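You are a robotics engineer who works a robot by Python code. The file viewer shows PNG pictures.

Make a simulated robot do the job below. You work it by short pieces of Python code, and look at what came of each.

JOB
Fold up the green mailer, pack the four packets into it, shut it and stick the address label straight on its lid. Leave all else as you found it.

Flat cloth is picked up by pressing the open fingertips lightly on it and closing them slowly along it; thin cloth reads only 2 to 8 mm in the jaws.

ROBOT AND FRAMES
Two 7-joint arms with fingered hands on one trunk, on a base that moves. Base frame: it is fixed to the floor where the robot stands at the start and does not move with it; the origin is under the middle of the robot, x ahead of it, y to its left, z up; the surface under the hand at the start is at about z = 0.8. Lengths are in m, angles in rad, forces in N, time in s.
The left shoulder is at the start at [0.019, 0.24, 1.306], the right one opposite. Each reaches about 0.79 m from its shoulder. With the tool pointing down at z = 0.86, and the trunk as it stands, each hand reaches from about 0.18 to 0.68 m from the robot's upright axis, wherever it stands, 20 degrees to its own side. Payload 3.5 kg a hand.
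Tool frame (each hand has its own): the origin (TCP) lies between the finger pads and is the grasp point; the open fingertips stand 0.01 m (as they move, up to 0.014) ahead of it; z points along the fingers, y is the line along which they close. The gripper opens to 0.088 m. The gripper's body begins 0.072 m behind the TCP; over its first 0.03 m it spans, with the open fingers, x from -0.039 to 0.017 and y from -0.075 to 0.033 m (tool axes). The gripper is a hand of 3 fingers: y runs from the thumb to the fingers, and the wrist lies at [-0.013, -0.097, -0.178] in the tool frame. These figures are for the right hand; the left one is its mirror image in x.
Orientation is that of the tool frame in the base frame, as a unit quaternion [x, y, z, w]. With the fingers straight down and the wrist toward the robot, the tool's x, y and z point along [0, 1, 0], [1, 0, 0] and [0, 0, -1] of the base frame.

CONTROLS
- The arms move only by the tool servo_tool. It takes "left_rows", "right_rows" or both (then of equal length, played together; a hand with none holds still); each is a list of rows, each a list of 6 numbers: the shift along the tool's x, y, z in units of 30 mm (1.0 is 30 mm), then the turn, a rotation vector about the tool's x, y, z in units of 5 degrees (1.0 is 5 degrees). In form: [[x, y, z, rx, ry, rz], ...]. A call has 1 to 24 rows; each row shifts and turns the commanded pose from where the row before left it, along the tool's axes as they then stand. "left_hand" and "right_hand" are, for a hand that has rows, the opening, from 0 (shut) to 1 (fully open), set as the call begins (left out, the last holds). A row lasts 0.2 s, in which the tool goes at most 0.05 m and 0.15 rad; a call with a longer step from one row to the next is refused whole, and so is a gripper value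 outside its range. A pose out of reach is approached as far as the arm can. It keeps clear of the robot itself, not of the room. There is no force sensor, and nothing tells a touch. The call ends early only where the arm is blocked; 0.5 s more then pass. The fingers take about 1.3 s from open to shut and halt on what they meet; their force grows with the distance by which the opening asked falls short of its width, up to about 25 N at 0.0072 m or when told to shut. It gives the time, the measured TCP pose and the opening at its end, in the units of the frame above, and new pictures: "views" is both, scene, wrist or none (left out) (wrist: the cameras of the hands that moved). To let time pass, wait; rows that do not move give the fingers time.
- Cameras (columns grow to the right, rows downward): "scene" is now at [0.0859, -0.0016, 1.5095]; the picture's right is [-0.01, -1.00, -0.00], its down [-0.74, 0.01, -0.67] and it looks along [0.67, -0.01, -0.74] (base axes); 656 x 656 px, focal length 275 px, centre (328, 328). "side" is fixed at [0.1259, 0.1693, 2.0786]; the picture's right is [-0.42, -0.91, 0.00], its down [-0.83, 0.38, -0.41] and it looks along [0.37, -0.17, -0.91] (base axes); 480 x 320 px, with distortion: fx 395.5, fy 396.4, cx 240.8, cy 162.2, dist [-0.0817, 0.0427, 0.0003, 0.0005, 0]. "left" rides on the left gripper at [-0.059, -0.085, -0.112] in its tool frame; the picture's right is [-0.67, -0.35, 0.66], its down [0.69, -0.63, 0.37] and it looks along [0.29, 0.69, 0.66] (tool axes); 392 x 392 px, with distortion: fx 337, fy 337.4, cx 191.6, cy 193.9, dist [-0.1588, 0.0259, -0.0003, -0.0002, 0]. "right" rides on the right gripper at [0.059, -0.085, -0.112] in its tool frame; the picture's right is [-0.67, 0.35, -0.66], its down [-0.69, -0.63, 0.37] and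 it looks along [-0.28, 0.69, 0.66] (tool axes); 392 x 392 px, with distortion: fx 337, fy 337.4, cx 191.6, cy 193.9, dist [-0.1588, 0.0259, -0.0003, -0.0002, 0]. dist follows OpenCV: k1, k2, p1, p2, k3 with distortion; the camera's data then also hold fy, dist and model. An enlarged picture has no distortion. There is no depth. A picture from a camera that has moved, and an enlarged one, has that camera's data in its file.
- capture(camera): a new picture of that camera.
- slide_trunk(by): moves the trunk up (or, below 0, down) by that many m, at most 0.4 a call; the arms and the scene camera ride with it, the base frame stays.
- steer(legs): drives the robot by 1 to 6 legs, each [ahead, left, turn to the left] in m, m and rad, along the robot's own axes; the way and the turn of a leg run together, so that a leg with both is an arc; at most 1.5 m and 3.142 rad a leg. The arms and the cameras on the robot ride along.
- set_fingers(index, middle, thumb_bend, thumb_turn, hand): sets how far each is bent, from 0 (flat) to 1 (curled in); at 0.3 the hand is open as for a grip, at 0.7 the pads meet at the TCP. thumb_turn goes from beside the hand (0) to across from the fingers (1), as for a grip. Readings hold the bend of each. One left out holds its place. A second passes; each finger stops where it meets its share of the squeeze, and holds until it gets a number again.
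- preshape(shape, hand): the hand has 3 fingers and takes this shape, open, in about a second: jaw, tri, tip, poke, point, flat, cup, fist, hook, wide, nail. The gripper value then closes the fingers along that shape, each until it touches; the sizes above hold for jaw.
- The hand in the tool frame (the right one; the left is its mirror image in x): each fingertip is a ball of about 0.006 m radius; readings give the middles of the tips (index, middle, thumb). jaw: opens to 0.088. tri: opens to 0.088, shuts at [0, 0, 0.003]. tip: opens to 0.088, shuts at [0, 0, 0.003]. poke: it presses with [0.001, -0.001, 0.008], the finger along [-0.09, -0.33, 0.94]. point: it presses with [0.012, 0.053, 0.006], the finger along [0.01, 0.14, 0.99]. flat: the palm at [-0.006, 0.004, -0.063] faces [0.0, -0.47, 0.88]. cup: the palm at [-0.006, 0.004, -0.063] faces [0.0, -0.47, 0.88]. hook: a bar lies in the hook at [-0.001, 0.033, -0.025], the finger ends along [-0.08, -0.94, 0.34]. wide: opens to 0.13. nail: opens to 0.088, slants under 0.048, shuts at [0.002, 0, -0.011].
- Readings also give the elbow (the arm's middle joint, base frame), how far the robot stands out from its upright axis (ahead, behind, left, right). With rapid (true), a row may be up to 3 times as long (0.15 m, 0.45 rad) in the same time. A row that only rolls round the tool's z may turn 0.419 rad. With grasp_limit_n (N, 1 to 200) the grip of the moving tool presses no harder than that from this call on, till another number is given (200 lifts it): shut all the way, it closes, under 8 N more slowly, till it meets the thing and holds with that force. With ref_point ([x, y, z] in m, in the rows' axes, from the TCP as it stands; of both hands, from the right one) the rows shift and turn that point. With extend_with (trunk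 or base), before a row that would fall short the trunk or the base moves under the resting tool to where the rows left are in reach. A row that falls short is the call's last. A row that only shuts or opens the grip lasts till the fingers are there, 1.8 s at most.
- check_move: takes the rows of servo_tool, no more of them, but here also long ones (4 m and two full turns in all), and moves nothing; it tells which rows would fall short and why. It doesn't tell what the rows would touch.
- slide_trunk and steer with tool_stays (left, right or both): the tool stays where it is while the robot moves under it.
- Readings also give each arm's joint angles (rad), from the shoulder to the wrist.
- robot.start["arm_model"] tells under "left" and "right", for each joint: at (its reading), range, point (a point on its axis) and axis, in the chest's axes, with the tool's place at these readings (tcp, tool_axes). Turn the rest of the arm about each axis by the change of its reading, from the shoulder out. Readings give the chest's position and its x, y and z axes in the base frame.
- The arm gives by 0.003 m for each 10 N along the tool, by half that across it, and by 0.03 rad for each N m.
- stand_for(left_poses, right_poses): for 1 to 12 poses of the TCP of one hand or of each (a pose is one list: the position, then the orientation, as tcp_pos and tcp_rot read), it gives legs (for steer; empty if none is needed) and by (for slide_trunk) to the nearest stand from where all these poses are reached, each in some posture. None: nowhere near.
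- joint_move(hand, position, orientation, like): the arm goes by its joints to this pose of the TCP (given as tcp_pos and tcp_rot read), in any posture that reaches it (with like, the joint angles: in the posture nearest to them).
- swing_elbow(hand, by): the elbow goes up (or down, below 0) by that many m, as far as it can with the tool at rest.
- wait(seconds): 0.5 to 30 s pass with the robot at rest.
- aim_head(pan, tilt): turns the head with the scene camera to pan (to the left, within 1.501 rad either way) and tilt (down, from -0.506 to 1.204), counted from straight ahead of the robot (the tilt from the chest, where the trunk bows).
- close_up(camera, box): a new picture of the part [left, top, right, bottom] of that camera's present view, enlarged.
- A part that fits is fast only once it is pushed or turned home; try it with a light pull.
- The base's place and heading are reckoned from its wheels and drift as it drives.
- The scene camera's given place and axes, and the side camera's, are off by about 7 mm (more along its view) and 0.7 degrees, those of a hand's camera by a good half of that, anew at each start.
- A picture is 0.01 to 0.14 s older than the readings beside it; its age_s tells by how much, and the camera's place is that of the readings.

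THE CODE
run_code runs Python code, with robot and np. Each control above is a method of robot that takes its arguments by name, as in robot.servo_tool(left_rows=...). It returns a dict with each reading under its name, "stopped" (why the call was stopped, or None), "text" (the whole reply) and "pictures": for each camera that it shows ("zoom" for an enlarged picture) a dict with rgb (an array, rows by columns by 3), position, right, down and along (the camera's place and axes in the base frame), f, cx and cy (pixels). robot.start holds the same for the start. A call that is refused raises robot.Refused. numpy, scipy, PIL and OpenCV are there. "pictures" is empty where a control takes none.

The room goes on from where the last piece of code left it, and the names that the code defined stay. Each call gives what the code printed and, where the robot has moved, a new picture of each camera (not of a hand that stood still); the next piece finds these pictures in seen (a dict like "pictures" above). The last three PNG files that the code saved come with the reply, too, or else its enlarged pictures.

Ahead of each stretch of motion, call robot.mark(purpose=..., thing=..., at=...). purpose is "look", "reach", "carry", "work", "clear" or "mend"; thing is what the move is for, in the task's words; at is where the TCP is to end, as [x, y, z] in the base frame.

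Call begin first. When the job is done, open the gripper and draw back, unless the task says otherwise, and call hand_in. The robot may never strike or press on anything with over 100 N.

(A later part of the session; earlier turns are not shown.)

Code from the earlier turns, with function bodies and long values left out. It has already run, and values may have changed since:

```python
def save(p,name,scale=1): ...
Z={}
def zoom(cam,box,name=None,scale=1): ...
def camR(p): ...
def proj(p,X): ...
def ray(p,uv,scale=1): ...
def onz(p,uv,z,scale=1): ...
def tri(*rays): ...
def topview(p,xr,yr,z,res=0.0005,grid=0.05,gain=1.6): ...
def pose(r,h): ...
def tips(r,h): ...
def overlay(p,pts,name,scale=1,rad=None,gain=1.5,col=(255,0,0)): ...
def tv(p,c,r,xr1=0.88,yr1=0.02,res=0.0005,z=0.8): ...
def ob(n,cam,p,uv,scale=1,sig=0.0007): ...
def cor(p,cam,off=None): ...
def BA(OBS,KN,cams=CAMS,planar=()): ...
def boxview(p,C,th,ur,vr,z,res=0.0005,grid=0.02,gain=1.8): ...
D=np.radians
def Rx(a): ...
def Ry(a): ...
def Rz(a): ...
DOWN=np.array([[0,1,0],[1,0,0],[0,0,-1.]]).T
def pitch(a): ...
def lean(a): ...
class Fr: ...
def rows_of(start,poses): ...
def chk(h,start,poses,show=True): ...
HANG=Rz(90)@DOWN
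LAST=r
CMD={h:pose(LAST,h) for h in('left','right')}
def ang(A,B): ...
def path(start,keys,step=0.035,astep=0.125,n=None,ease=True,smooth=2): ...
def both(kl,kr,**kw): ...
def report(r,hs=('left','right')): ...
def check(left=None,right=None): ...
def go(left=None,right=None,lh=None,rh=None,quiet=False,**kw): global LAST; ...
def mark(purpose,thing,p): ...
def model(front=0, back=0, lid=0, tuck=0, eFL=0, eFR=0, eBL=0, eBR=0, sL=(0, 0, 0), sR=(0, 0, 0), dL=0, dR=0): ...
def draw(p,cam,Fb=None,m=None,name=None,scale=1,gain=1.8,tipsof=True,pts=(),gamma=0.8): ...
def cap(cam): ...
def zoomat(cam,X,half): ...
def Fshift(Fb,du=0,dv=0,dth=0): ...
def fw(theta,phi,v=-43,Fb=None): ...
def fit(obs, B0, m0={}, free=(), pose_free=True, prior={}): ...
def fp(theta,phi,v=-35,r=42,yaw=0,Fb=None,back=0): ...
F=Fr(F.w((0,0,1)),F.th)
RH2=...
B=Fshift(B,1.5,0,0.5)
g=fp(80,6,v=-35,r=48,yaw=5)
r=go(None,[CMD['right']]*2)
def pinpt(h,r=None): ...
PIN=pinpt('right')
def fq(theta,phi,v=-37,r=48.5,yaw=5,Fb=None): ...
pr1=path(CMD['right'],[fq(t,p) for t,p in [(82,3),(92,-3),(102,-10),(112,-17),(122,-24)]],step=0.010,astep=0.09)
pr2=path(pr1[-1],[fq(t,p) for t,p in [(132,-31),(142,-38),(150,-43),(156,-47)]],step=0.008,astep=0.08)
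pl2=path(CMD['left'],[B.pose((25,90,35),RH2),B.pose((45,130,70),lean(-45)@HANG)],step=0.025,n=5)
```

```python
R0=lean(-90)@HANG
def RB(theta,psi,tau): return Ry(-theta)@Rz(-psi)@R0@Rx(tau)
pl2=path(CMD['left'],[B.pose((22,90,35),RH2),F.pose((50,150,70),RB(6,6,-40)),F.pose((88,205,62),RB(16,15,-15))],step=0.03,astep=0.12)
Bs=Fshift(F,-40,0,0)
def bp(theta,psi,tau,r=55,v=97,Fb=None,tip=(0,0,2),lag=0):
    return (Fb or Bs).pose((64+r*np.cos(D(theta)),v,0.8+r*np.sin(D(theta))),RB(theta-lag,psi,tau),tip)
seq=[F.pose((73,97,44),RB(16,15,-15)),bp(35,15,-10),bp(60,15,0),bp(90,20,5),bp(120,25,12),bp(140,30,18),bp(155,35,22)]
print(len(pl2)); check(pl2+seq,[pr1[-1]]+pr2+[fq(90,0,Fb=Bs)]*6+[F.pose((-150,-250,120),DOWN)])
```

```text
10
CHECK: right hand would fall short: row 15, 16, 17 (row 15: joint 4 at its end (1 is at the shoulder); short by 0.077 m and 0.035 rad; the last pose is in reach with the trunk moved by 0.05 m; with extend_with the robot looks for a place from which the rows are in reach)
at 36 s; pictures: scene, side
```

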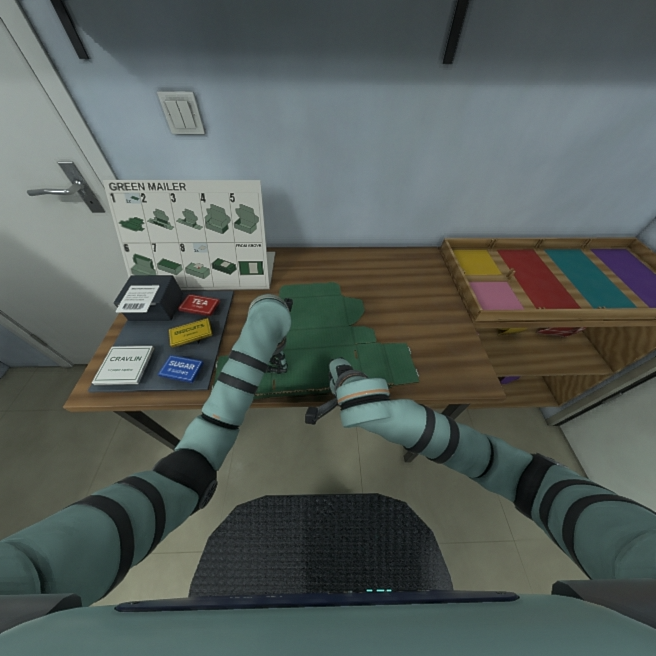

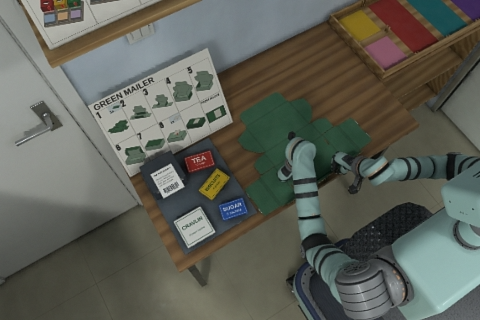

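```python
mark('work','green mailer: front wall',pr2[-1])
pr=path(CMD['right'],[fq(t,p) for t,p in [(82,3),(92,-3),(102,-10),(112,-17),(122,-24),(132,-31),(142,-38),(150,-43),(156,-47)]],step=0.009,astep=0.075)
k=8; pl=[CMD['left']]*k+pl2; print(len(pr),[round(float(np.degrees(np.arctan2(B.b(p+R@PIN/1000)[2],-64-B.b(p+R@PIN/1000)[0])))) for p,R in pr])
r=go(pl,pr,lh=0.0); print(r['right_fingertips'],B.b(tips(r,'right')))
draw(cap('right'),'right',B,model(154),'a',2.5,2.5); draw(zoomat('scene',F.w((40,0,0)),105),'scene',B,model(154),'b',1.6); draw(cap('left'),'left',B,model(154),'c',2.5,2.5);
```

```text
14 [76, 85, 92, 98, 104, 110, 115, 121, 127, 133, 139, 146, 152, 155]
left tcp [ 87.9 205.5  60.6] err [-0.1  0.5 -1.4] rot [-0.2 -0.2 -0. ] w 0.0 tips [[91.6, 202.1, 63.2], [79.1, 205.9, 58.0], [86.7, 205.4, 58.3]] elb [-211.  303.  188.]
right tcp [ -5.4 -35.4  22. ] err [0.7 1.3 6.2] rot [ 0.1  0.2 -0.1] w 0.0 tips [[-10.1, -31.3, 27.0], [-9.0, -44.3, 26.3], [-17.8, -36.3, 32.7]] elb [-167. -241.  224.]
[[0.0044, -0.0067, 0.0002], [-0.0086, -0.006, -0.0007], [-0.0002, -0.0163, 0.0019]] [[-16.8731 -30.3209  27.0495]
 [-16.5933 -43.3486  26.3428]
 [-24.9436 -34.7553  32.6543]]
at 41 s; pictures: scene, right, left, side, a.png, b.png, c.png
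```

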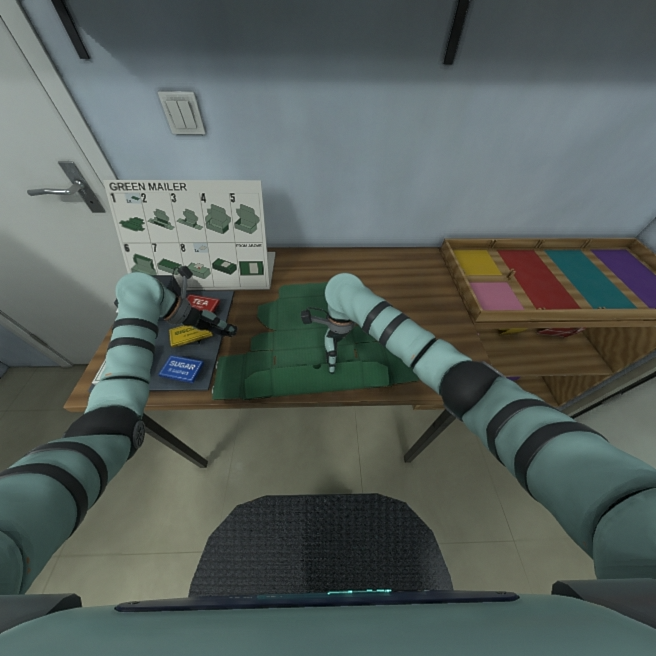

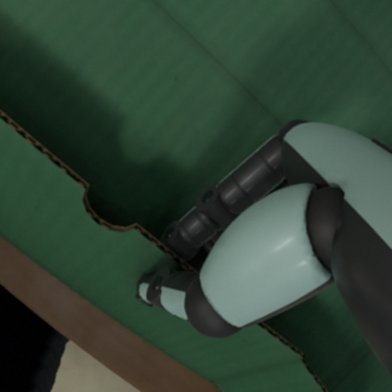

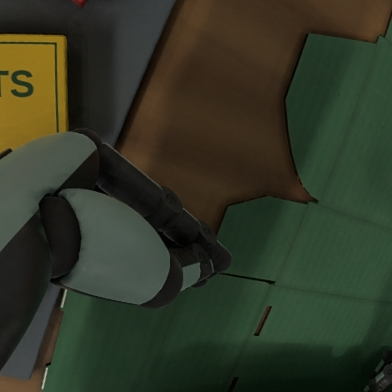

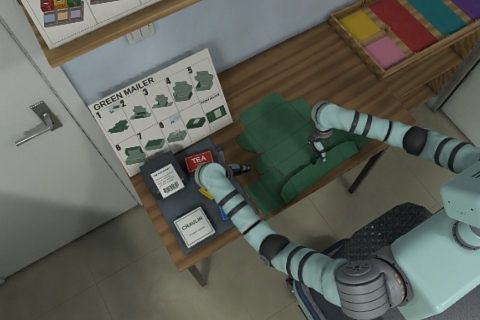

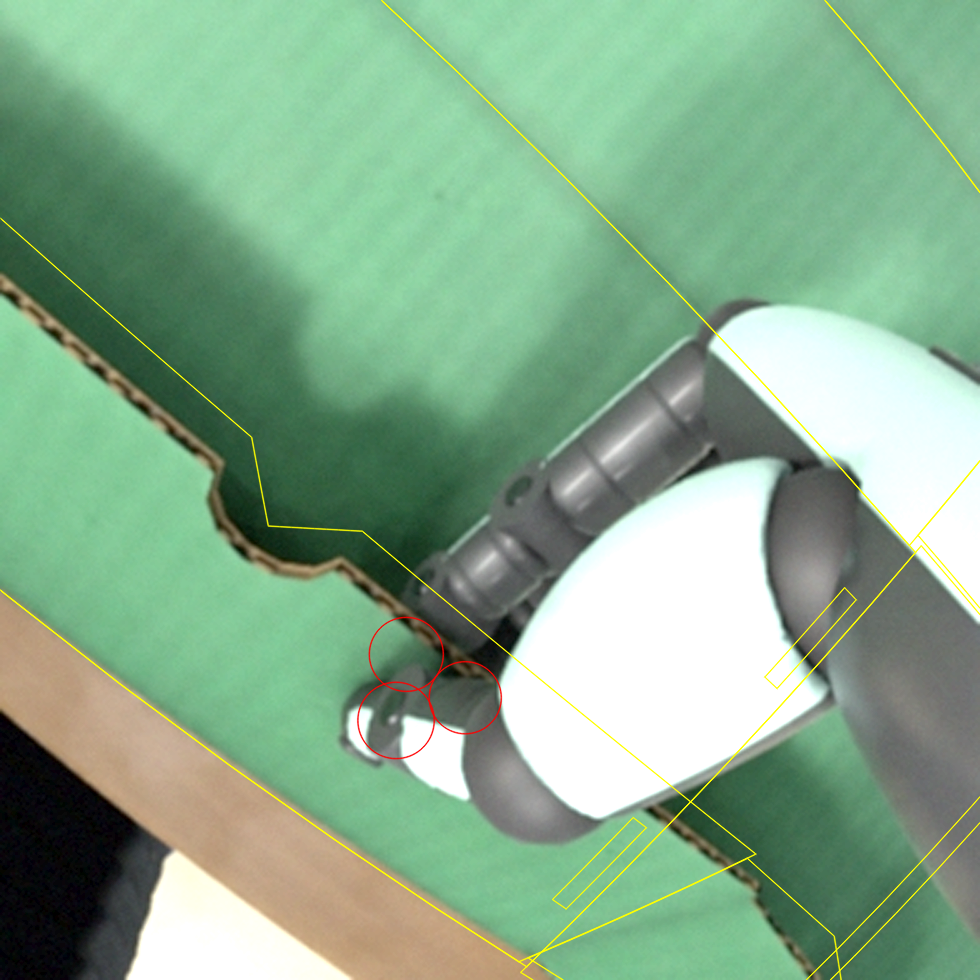

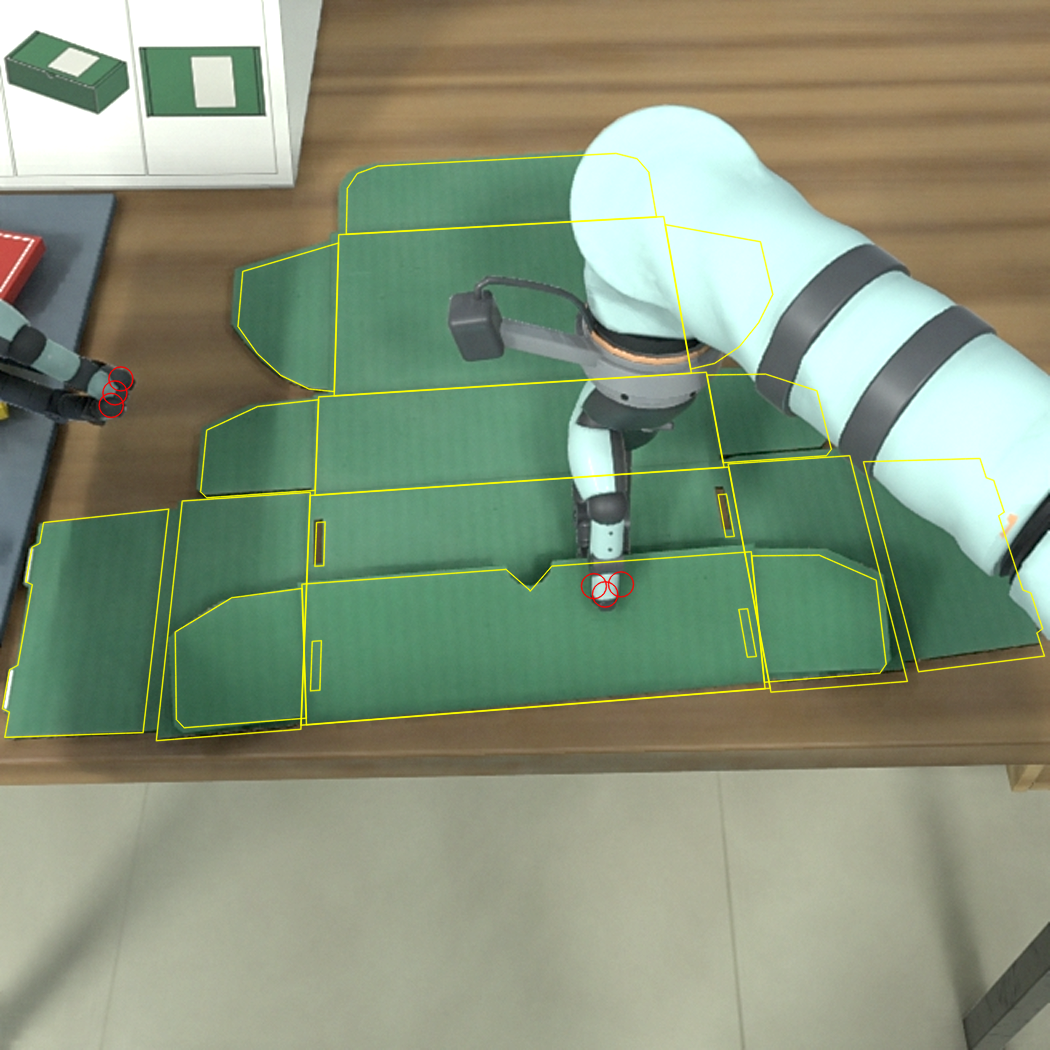

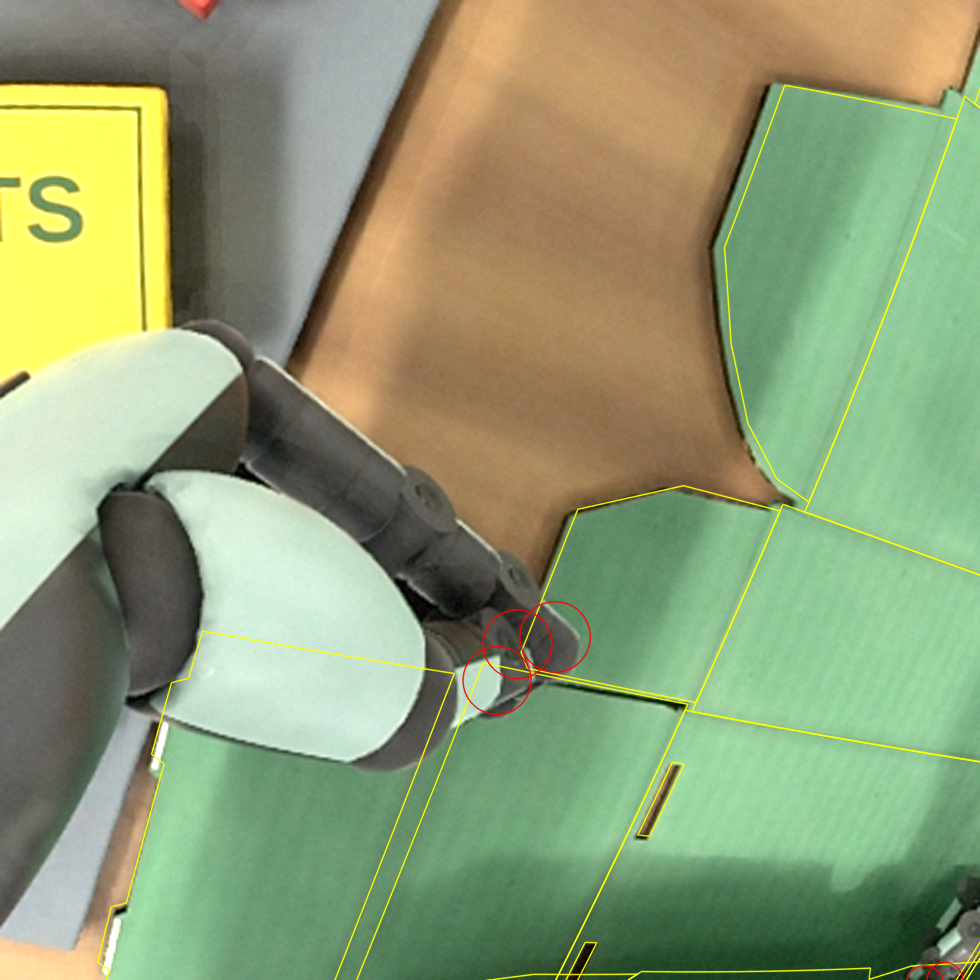

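```python
p,R=CMD['right']
pr=[(p+B.R@np.array([0.001*i,0,-0.003*i]),B.R@pitch(-47-1.5*i)@DOWN@Ry(5)) for i in(1,2,2,2)]
r=go(None,pr); print(r['right_fingertips'],B.b(tips(r,'right')),r['t'])
draw(cap('right'),'right',B,model(152),'a',2.5,2.);
```

```text
right tcp [ -3.5 -35.4  18.1] err [0.5 1.3 8.3] rot [0.1 0.3 0.1] w 0.0 tips [[-8.7, -31.8, 25.8], [-7.7, -43.9, 23.5], [-16.4, -36.1, 30.7]] elb [-159. -226.  232.]
[[0.004, -0.009, -0.0008], [-0.0082, -0.0072, -0.0006], [-0.0001, -0.0179, 0.0019]] [[-15.5125 -30.8626  25.7628]
 [-15.3171 -42.9936  23.5443]
 [-23.5392 -34.7332  30.6516]] 42.3
at 43 s; pictures: scene, right, side, a.png
```

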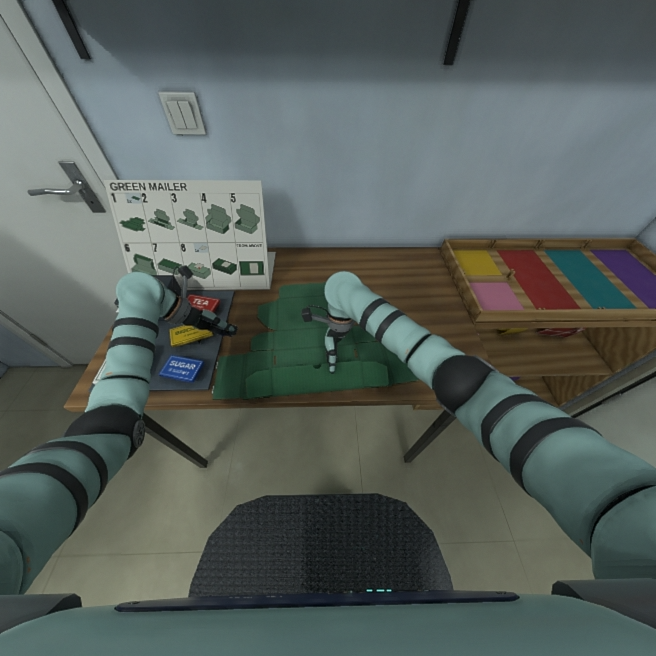

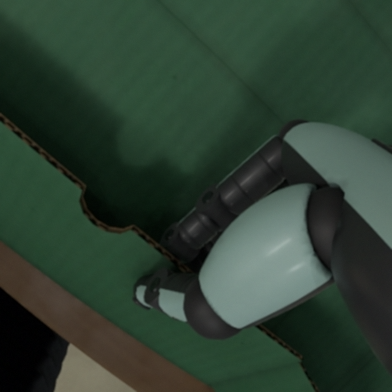

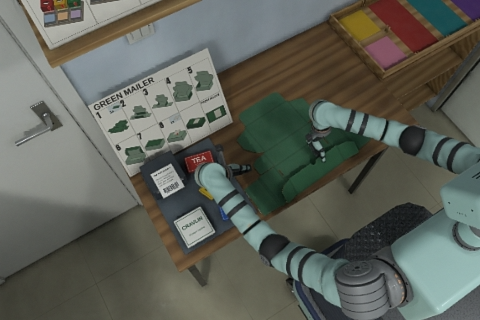

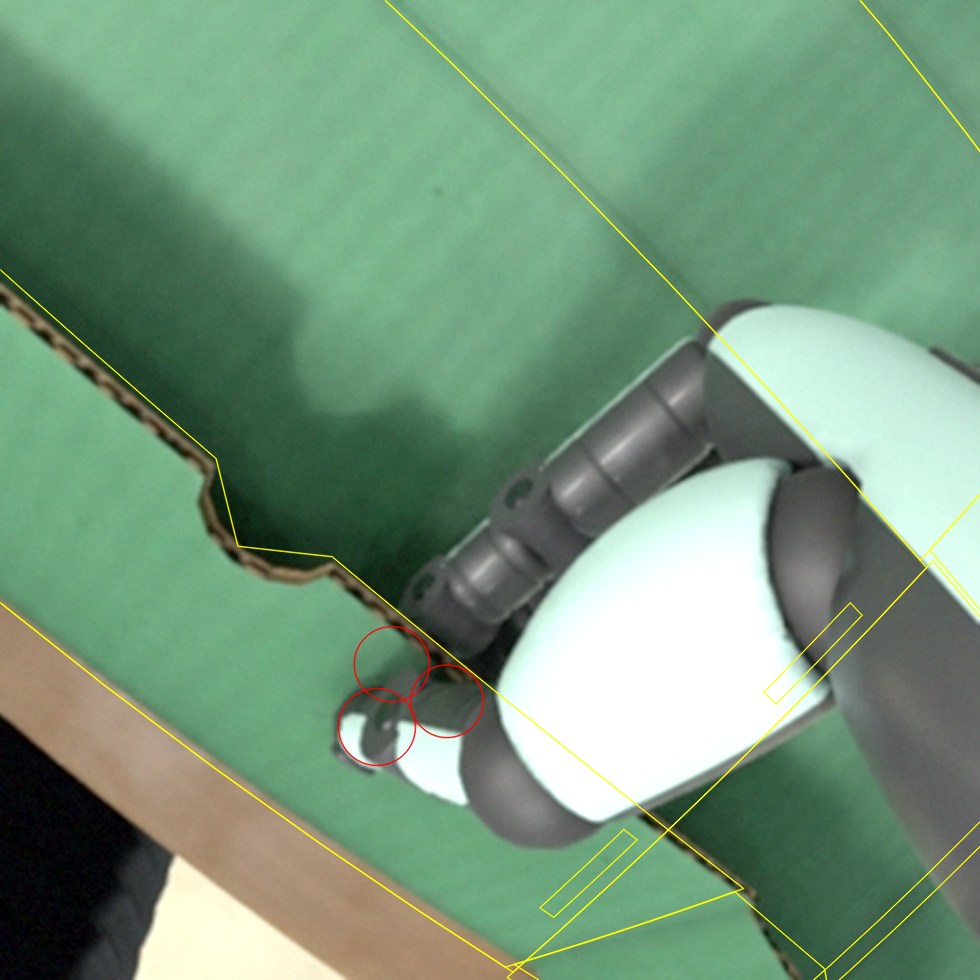

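```python
Bs=Fshift(F,-43,-2,0); UE=-82
def tiltp(P,a,ue=UE):
    c=F.w((ue,0,0)); Rt=F.R@Ry(-a)@F.R.T; return (c+Rt@(P[0]-c),Rt@P[1])
PIN=np.array([-1.1,-9,1.2])
k1=[fq(t,p) for t,p in [(148,-44),(135,-34),(120,-23),(105,-12)]]+[fq(88,0,r=49.5)]
gs=fq(86,3,r=49,Fb=Bs)
pr=path(CMD['right'],k1,step=0.016,astep=0.12)+path(k1[-1],[gs],step=0.014)+path(gs,[tiltp(gs,8),tiltp(gs,16)],step=0.005,astep=0.07)
print(len(pr),F.b(pr[-1][0]))
if check(None,pr):
    mark('work','green mailer: tip it to lift the back wall',pr[-1])
    r=go(None,pr); print(r['right_fingertips'])
```

```text
19 [-114.9218  -38.0088   44.0741]
CHECK: every row is in reach
right tcp [-114.1  -37.8   47.3] err [0.8 0.2 3.2] rot [-0.2 -0.2 -0.2] w 0.0 tips [[-119.9, -34.4, 45.8], [-119.0, -46.9, 44.8], [-127.1, -37.0, 40.3]] elb [-302. -347.  145.]
[[0.0035, -0.006, -0.0002], [-0.0091, -0.0054, 0.0], [0.0006, -0.0146, 0.0024]]
at 48 s; pictures: scene, right, side
```

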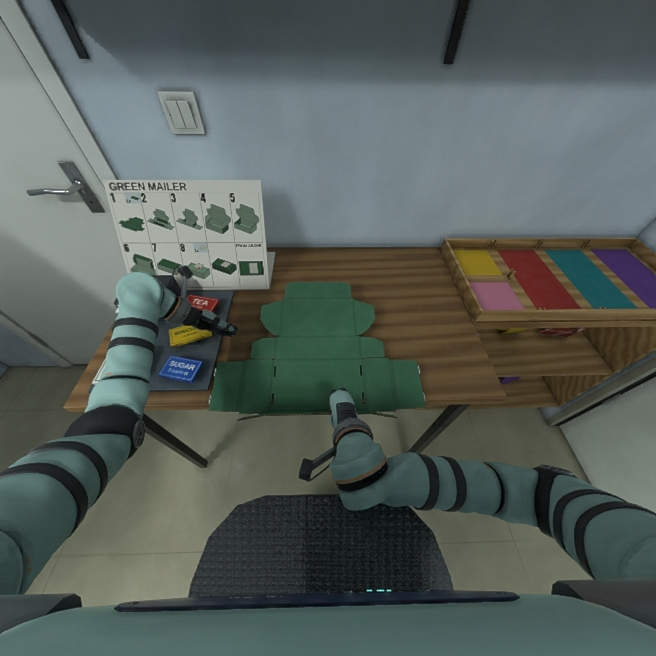

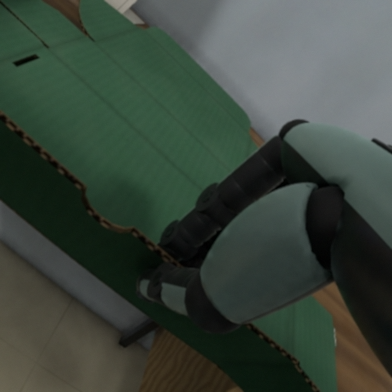

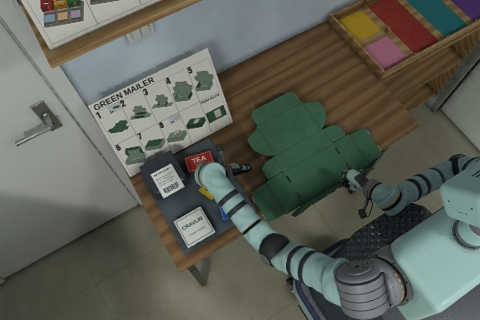

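```python
class Fr3:
    def __init__(s,C,R): s.C=np.array(C); s.R=R; s.th=np.arctan2(R[1,0],R[0,0])
    w=Fr.w; b=Fr.b; pose=Fr.pose
def tiltF(Fb,a,ue=UE):
    C,R=tiltp((Fb.C,Fb.R),a,ue); return Fr3(C,R)
Bt=tiltF(Bs,12)
draw(cap('left'),'left',Bt,None,'a',2.5,2.5); draw(zoomat('scene',F.w((40,0,0)),115),'scene',Bt,None,'b',1.6); draw(cap('right'),'right',Bt,None,'c',2.5,2.5);
```

```text
at 48 s; pictures: a.png, b.png, c.png
```

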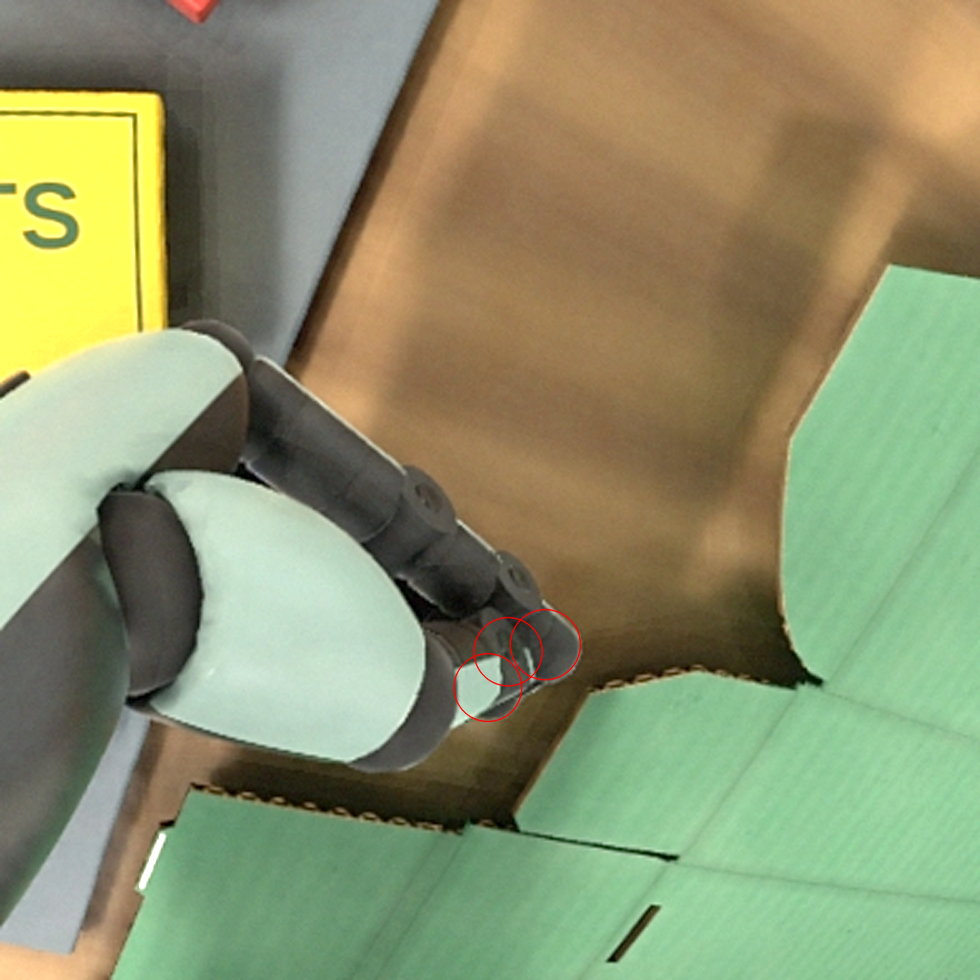

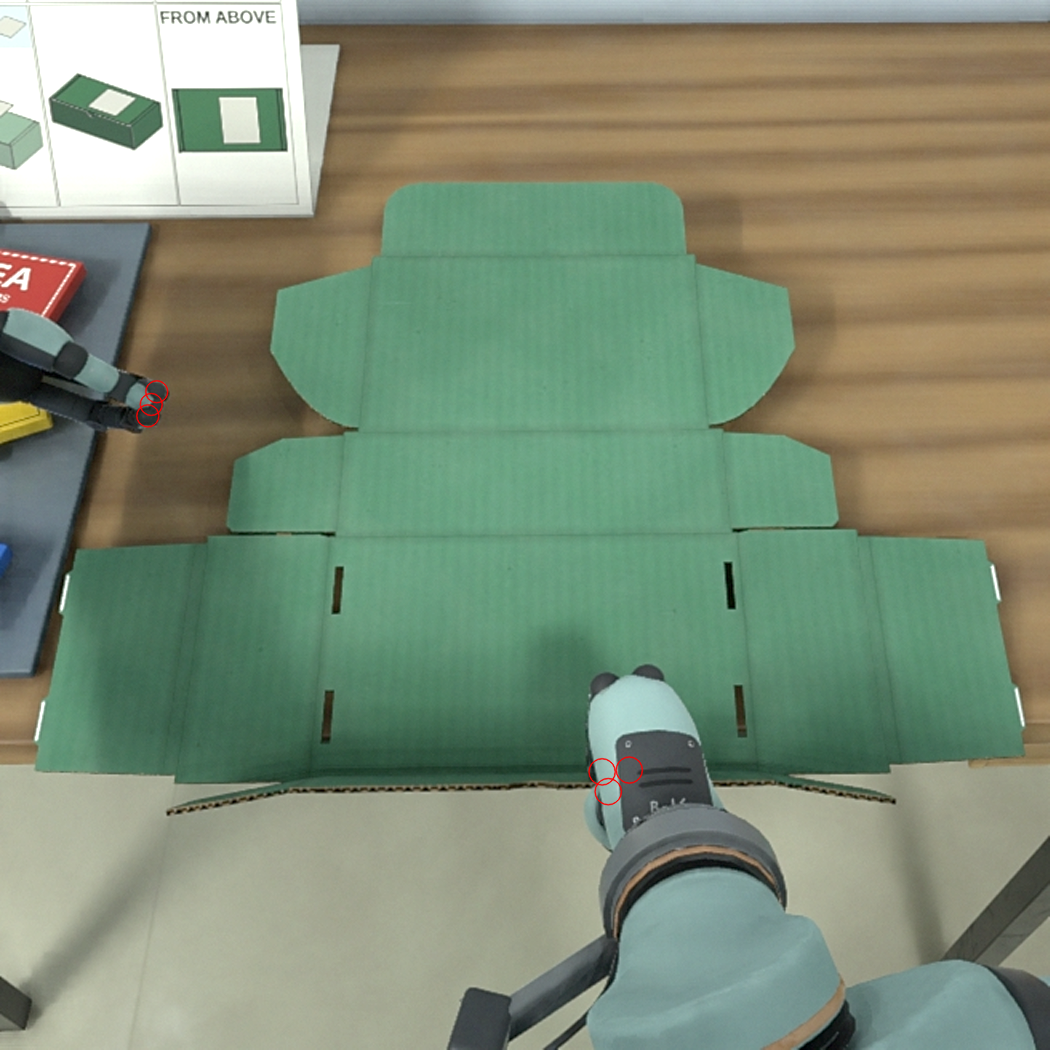

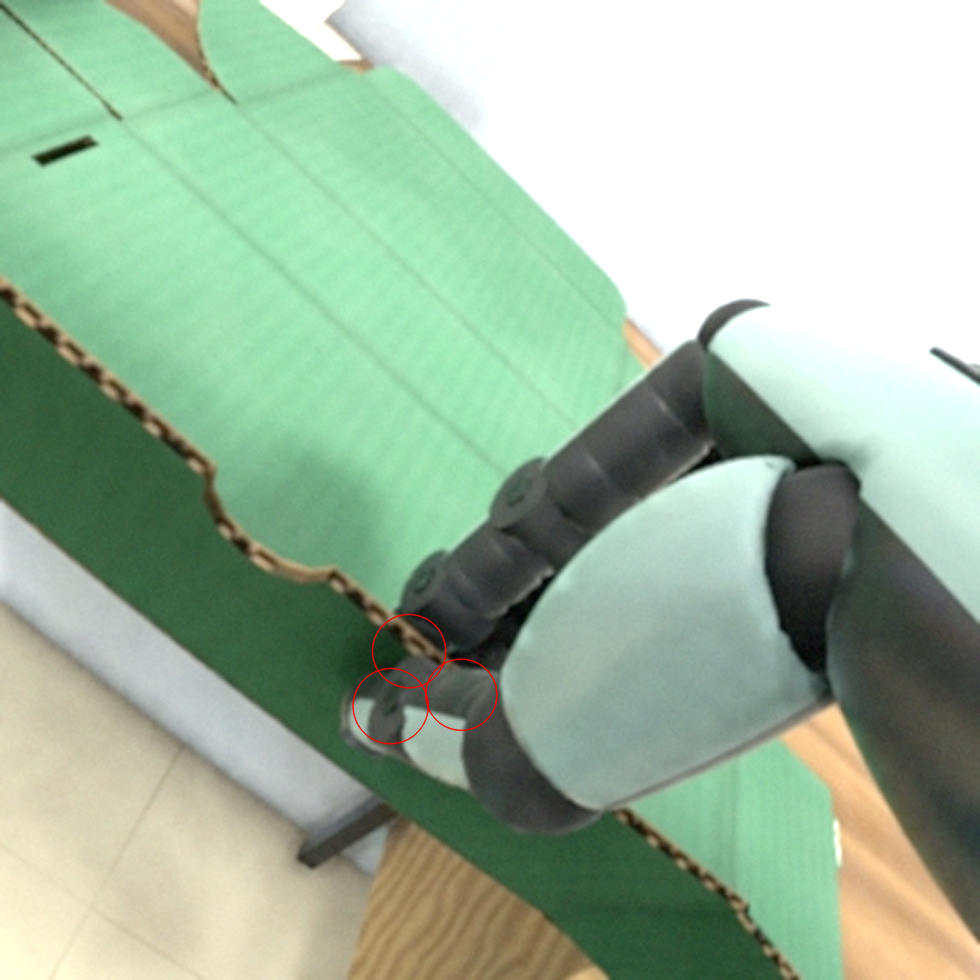

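```python
def T3(**kw):
    X,e=tri(*[ray(cor(Z[n],Z[n]['cam']),uv,Z[n]['scale']) for n,uv in kw.items()]); print(np.round(F.b(X),1),np.round(np.array(e)*1000,1)); return X
corner=T3(a=(800,686),b=(345,432)); T3(a=(823,681),b=(358,428),c=(237,102)); slit=T3(a=(678,858),b=(334,535),c=(122,119)); T3(a=(700,671),b=(283,438)); T3(a=(590,690),b=(234,460)); T3(a=(888,265),b=(278,290)); T3(a=(634,934),b=(337,590),c=(66,151));
```

```text
[ 88.7 103.7  27.4] [0.4 0.4]
[91.7 96.5 27.1] [0.4 0.3 0.1]
[ 26.5 104.6  18.5] [0.3 0.6 0.3]
[ 84.9 137.9  28.4] [0. 0.]
[ 71.9 163.6  26.5] [0.5 0.5]
[185.6 150.6  42.2] [0.4 0.4]
[ -5.1 100.7  13.9] [0.7 0.6 0.5]
at 48 s; pictures: none, as the robot has not moved
```

```python
pr=path(CMD['right'],[tiltp(gs,22.5)],n=4)
RL=RB(14,21,-14)
pl=path(CMD['left'],[F.pose((103,175,47),RL)],n=6)
ins=[F.pose((86,125,43),RL),F.pose((75,93,43),RL)]
Bs=Fshift(F,-38.5,-3.5,0)
seq=[bp(45,20,-5),bp(60,20,0),bp(90,20,5),bp(120,25,12),bp(140,30,18),bp(150,35,22)]
if check(pl+ins+seq,pr):
    mark('reach','green mailer: back wall',ins[-1])
    r=go(pl,pr,lh=0.33); print(r['left_fingertips'])
    draw(cap('left'),'left',Bt,None,'a',2.5,2.5); draw(zoomat('scene',F.w((70,100,40)),60),'scene',Bt,None,'b',1.6); draw(cap('right'),'right',Bt,None,'c',2.5,2.5);
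```

```text
CHECK: every row is in reach
left tcp [105.3 174.   45.6] err [ 2.3 -1.  -1.4] rot [-0.3  0.1  0.1] w 0.027 tips [[114.6, 172.9, 27.1], [102.1, 178.7, 22.9], [97.8, 166.5, 63.7]] elb [-171.  284.  220.]
right tcp [-119.5  -38.2   42.4] err [ 0.2 -0.2  2.3] rot [-0.1 -0.   0. ] w 0.0 tips [[-126.3, -34.3, 40.4], [-124.0, -47.3, 39.4], [-131.6, -37.4, 34.0]] elb [-303. -352.  142.]
[[-0.0046, 0.0198, 0.0042], [0.0097, 0.021, 0.0038], [0.0001, -0.0207, 0.0032]]
at 50 s; pictures: scene, right, left, side, a.png, b.png, c.png
```

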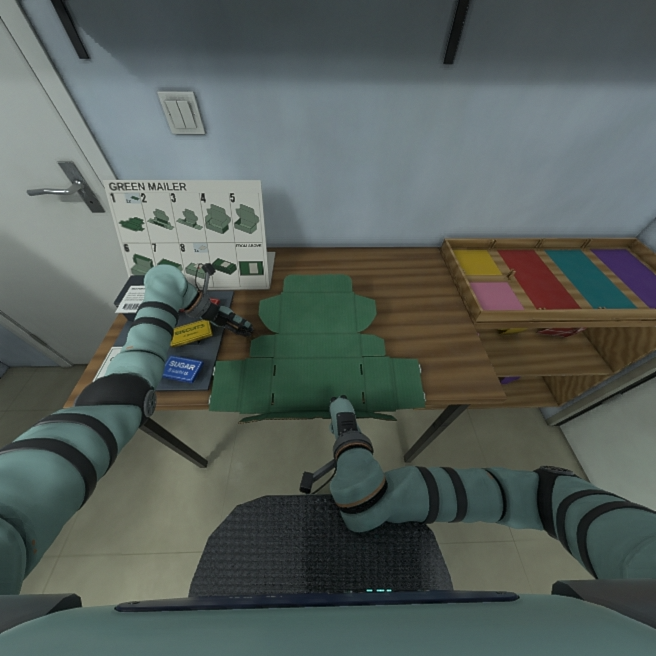

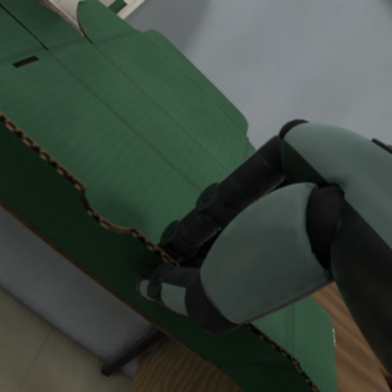

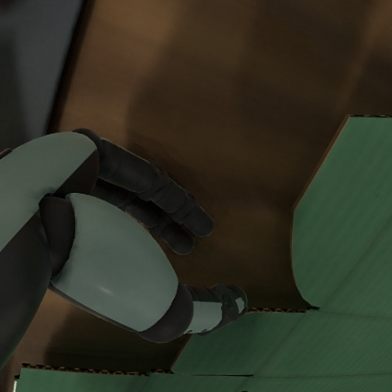

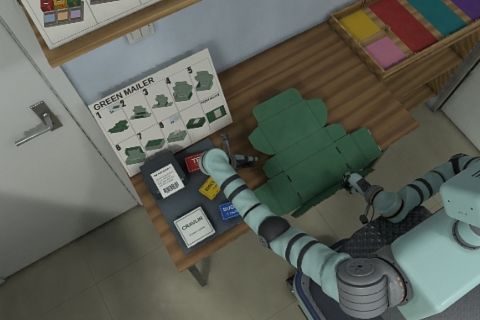

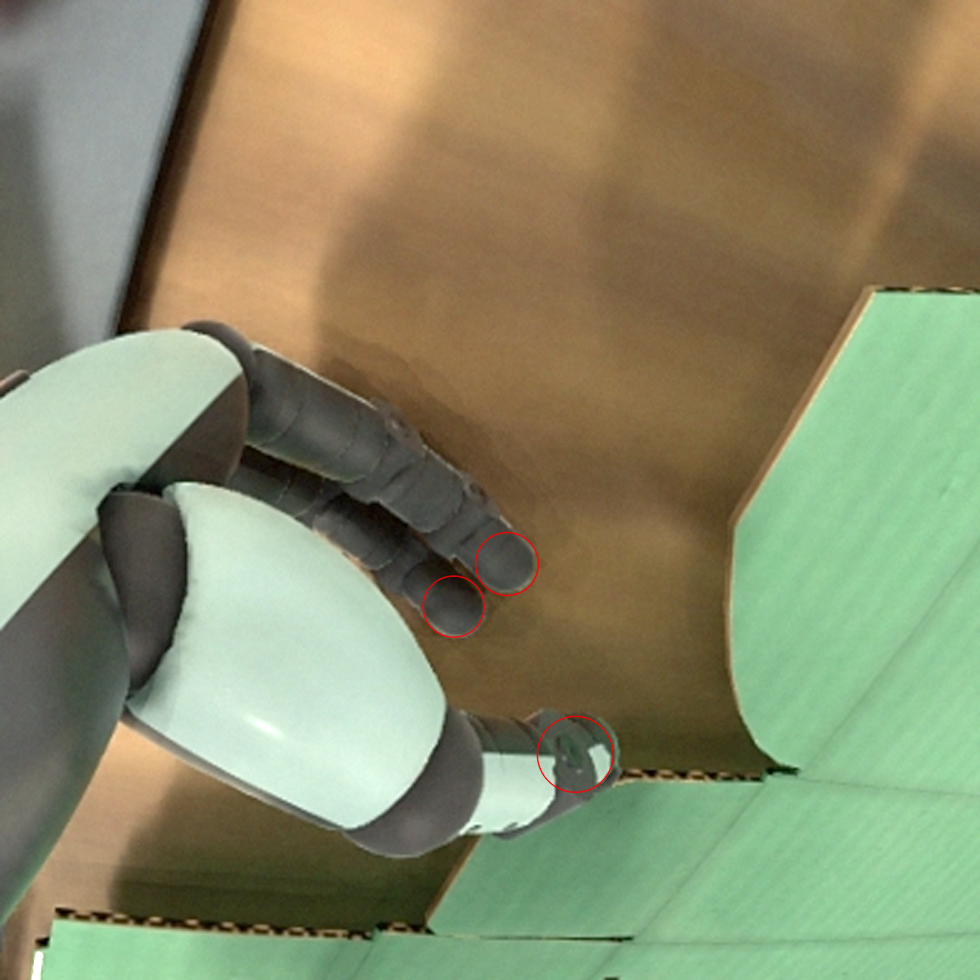

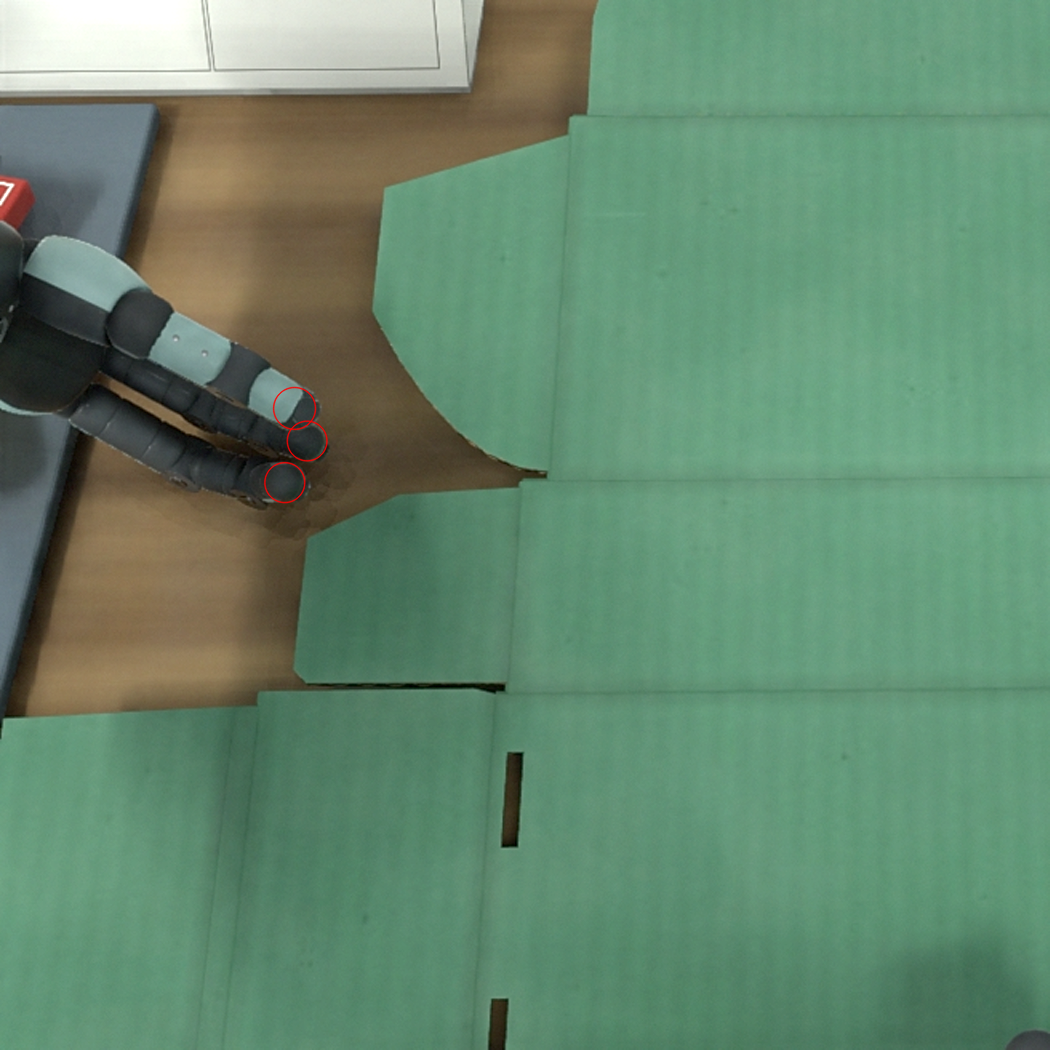

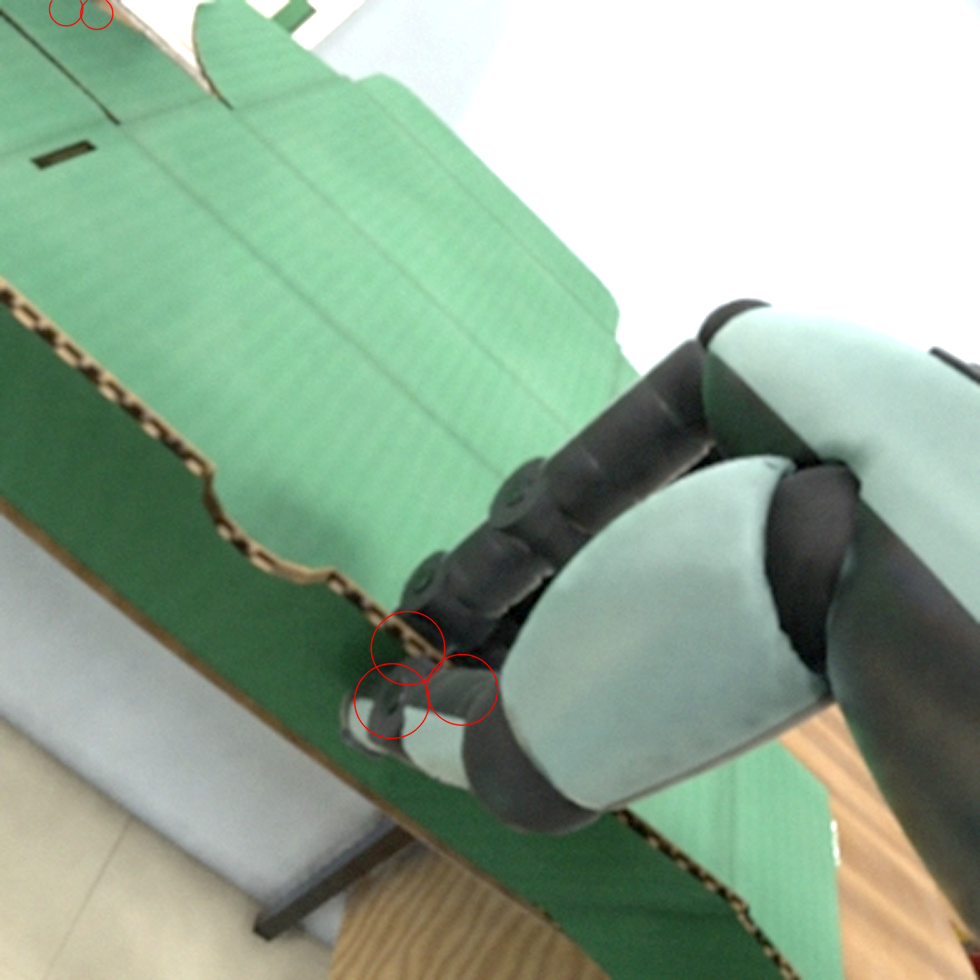

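```python
corner=T3(a=(767,780),b=(521,479)); T3(a=(798,771),b=(547,473),c=(233,108)); slit=T3(a=(632,940),b=(505,688),c=(120,124)); T3(a=(622,782),b=(396,495));T3(a=(873,292),b=(385,188));
```

```text
[ 85.4 104.1  44.2] [0.7 0.7]
[88.1 96.3 42.6] [0.7 1.  1.1]
[ 24.1 104.2  27.9] [0.8 0.9 1.1]
[ 80.9 139.6  43.7] [0.6 0.6]
[180.8 150.7  67.4] [0.3 0.3]
at 50 s; pictures: none, as the robot has not moved
```

```python
ins=[F.pose((87,128,44),RL),F.pose((74,93,42),RL)]
r=go(path(CMD['left'],ins,step=0.02),None)
r=go([CMD['left']],None,lh=0.0); print(r['left_fingertips'],r['t'])
draw(cap('left'),'left',Bt,None,'a',2.5,2.5); draw(zoomat('scene',F.w((70,100,40)),60),'scene',Bt,None,'b',1.6);
```

```text
left tcp [75.8 92.7 41.9] err [ 1.8 -0.3 -0.1] rot [-0.2  0.1  0.4] w 0.027 tips [[85.1, 91.7, 23.4], [72.6, 97.4, 19.2], [68.3, 85.2, 59.9]] elb [-202.  266.  181.]
left tcp [74.4 93.6 42.1] err [0.4 0.6 0.1] rot [-0.4  0.1  0.4] w 0.0 tips [[79.0, 89.3, 40.6], [66.1, 94.5, 36.4], [71.5, 89.8, 48.2]] elb [-205.  269.  182.]
[[-0.0053, 0.0019, 0.0031], [0.0092, 0.0028, 0.0032], [0.0, -0.0074, 0.0023]] 53.7
at 54 s; pictures: scene, left, side, a.png, b.png
```

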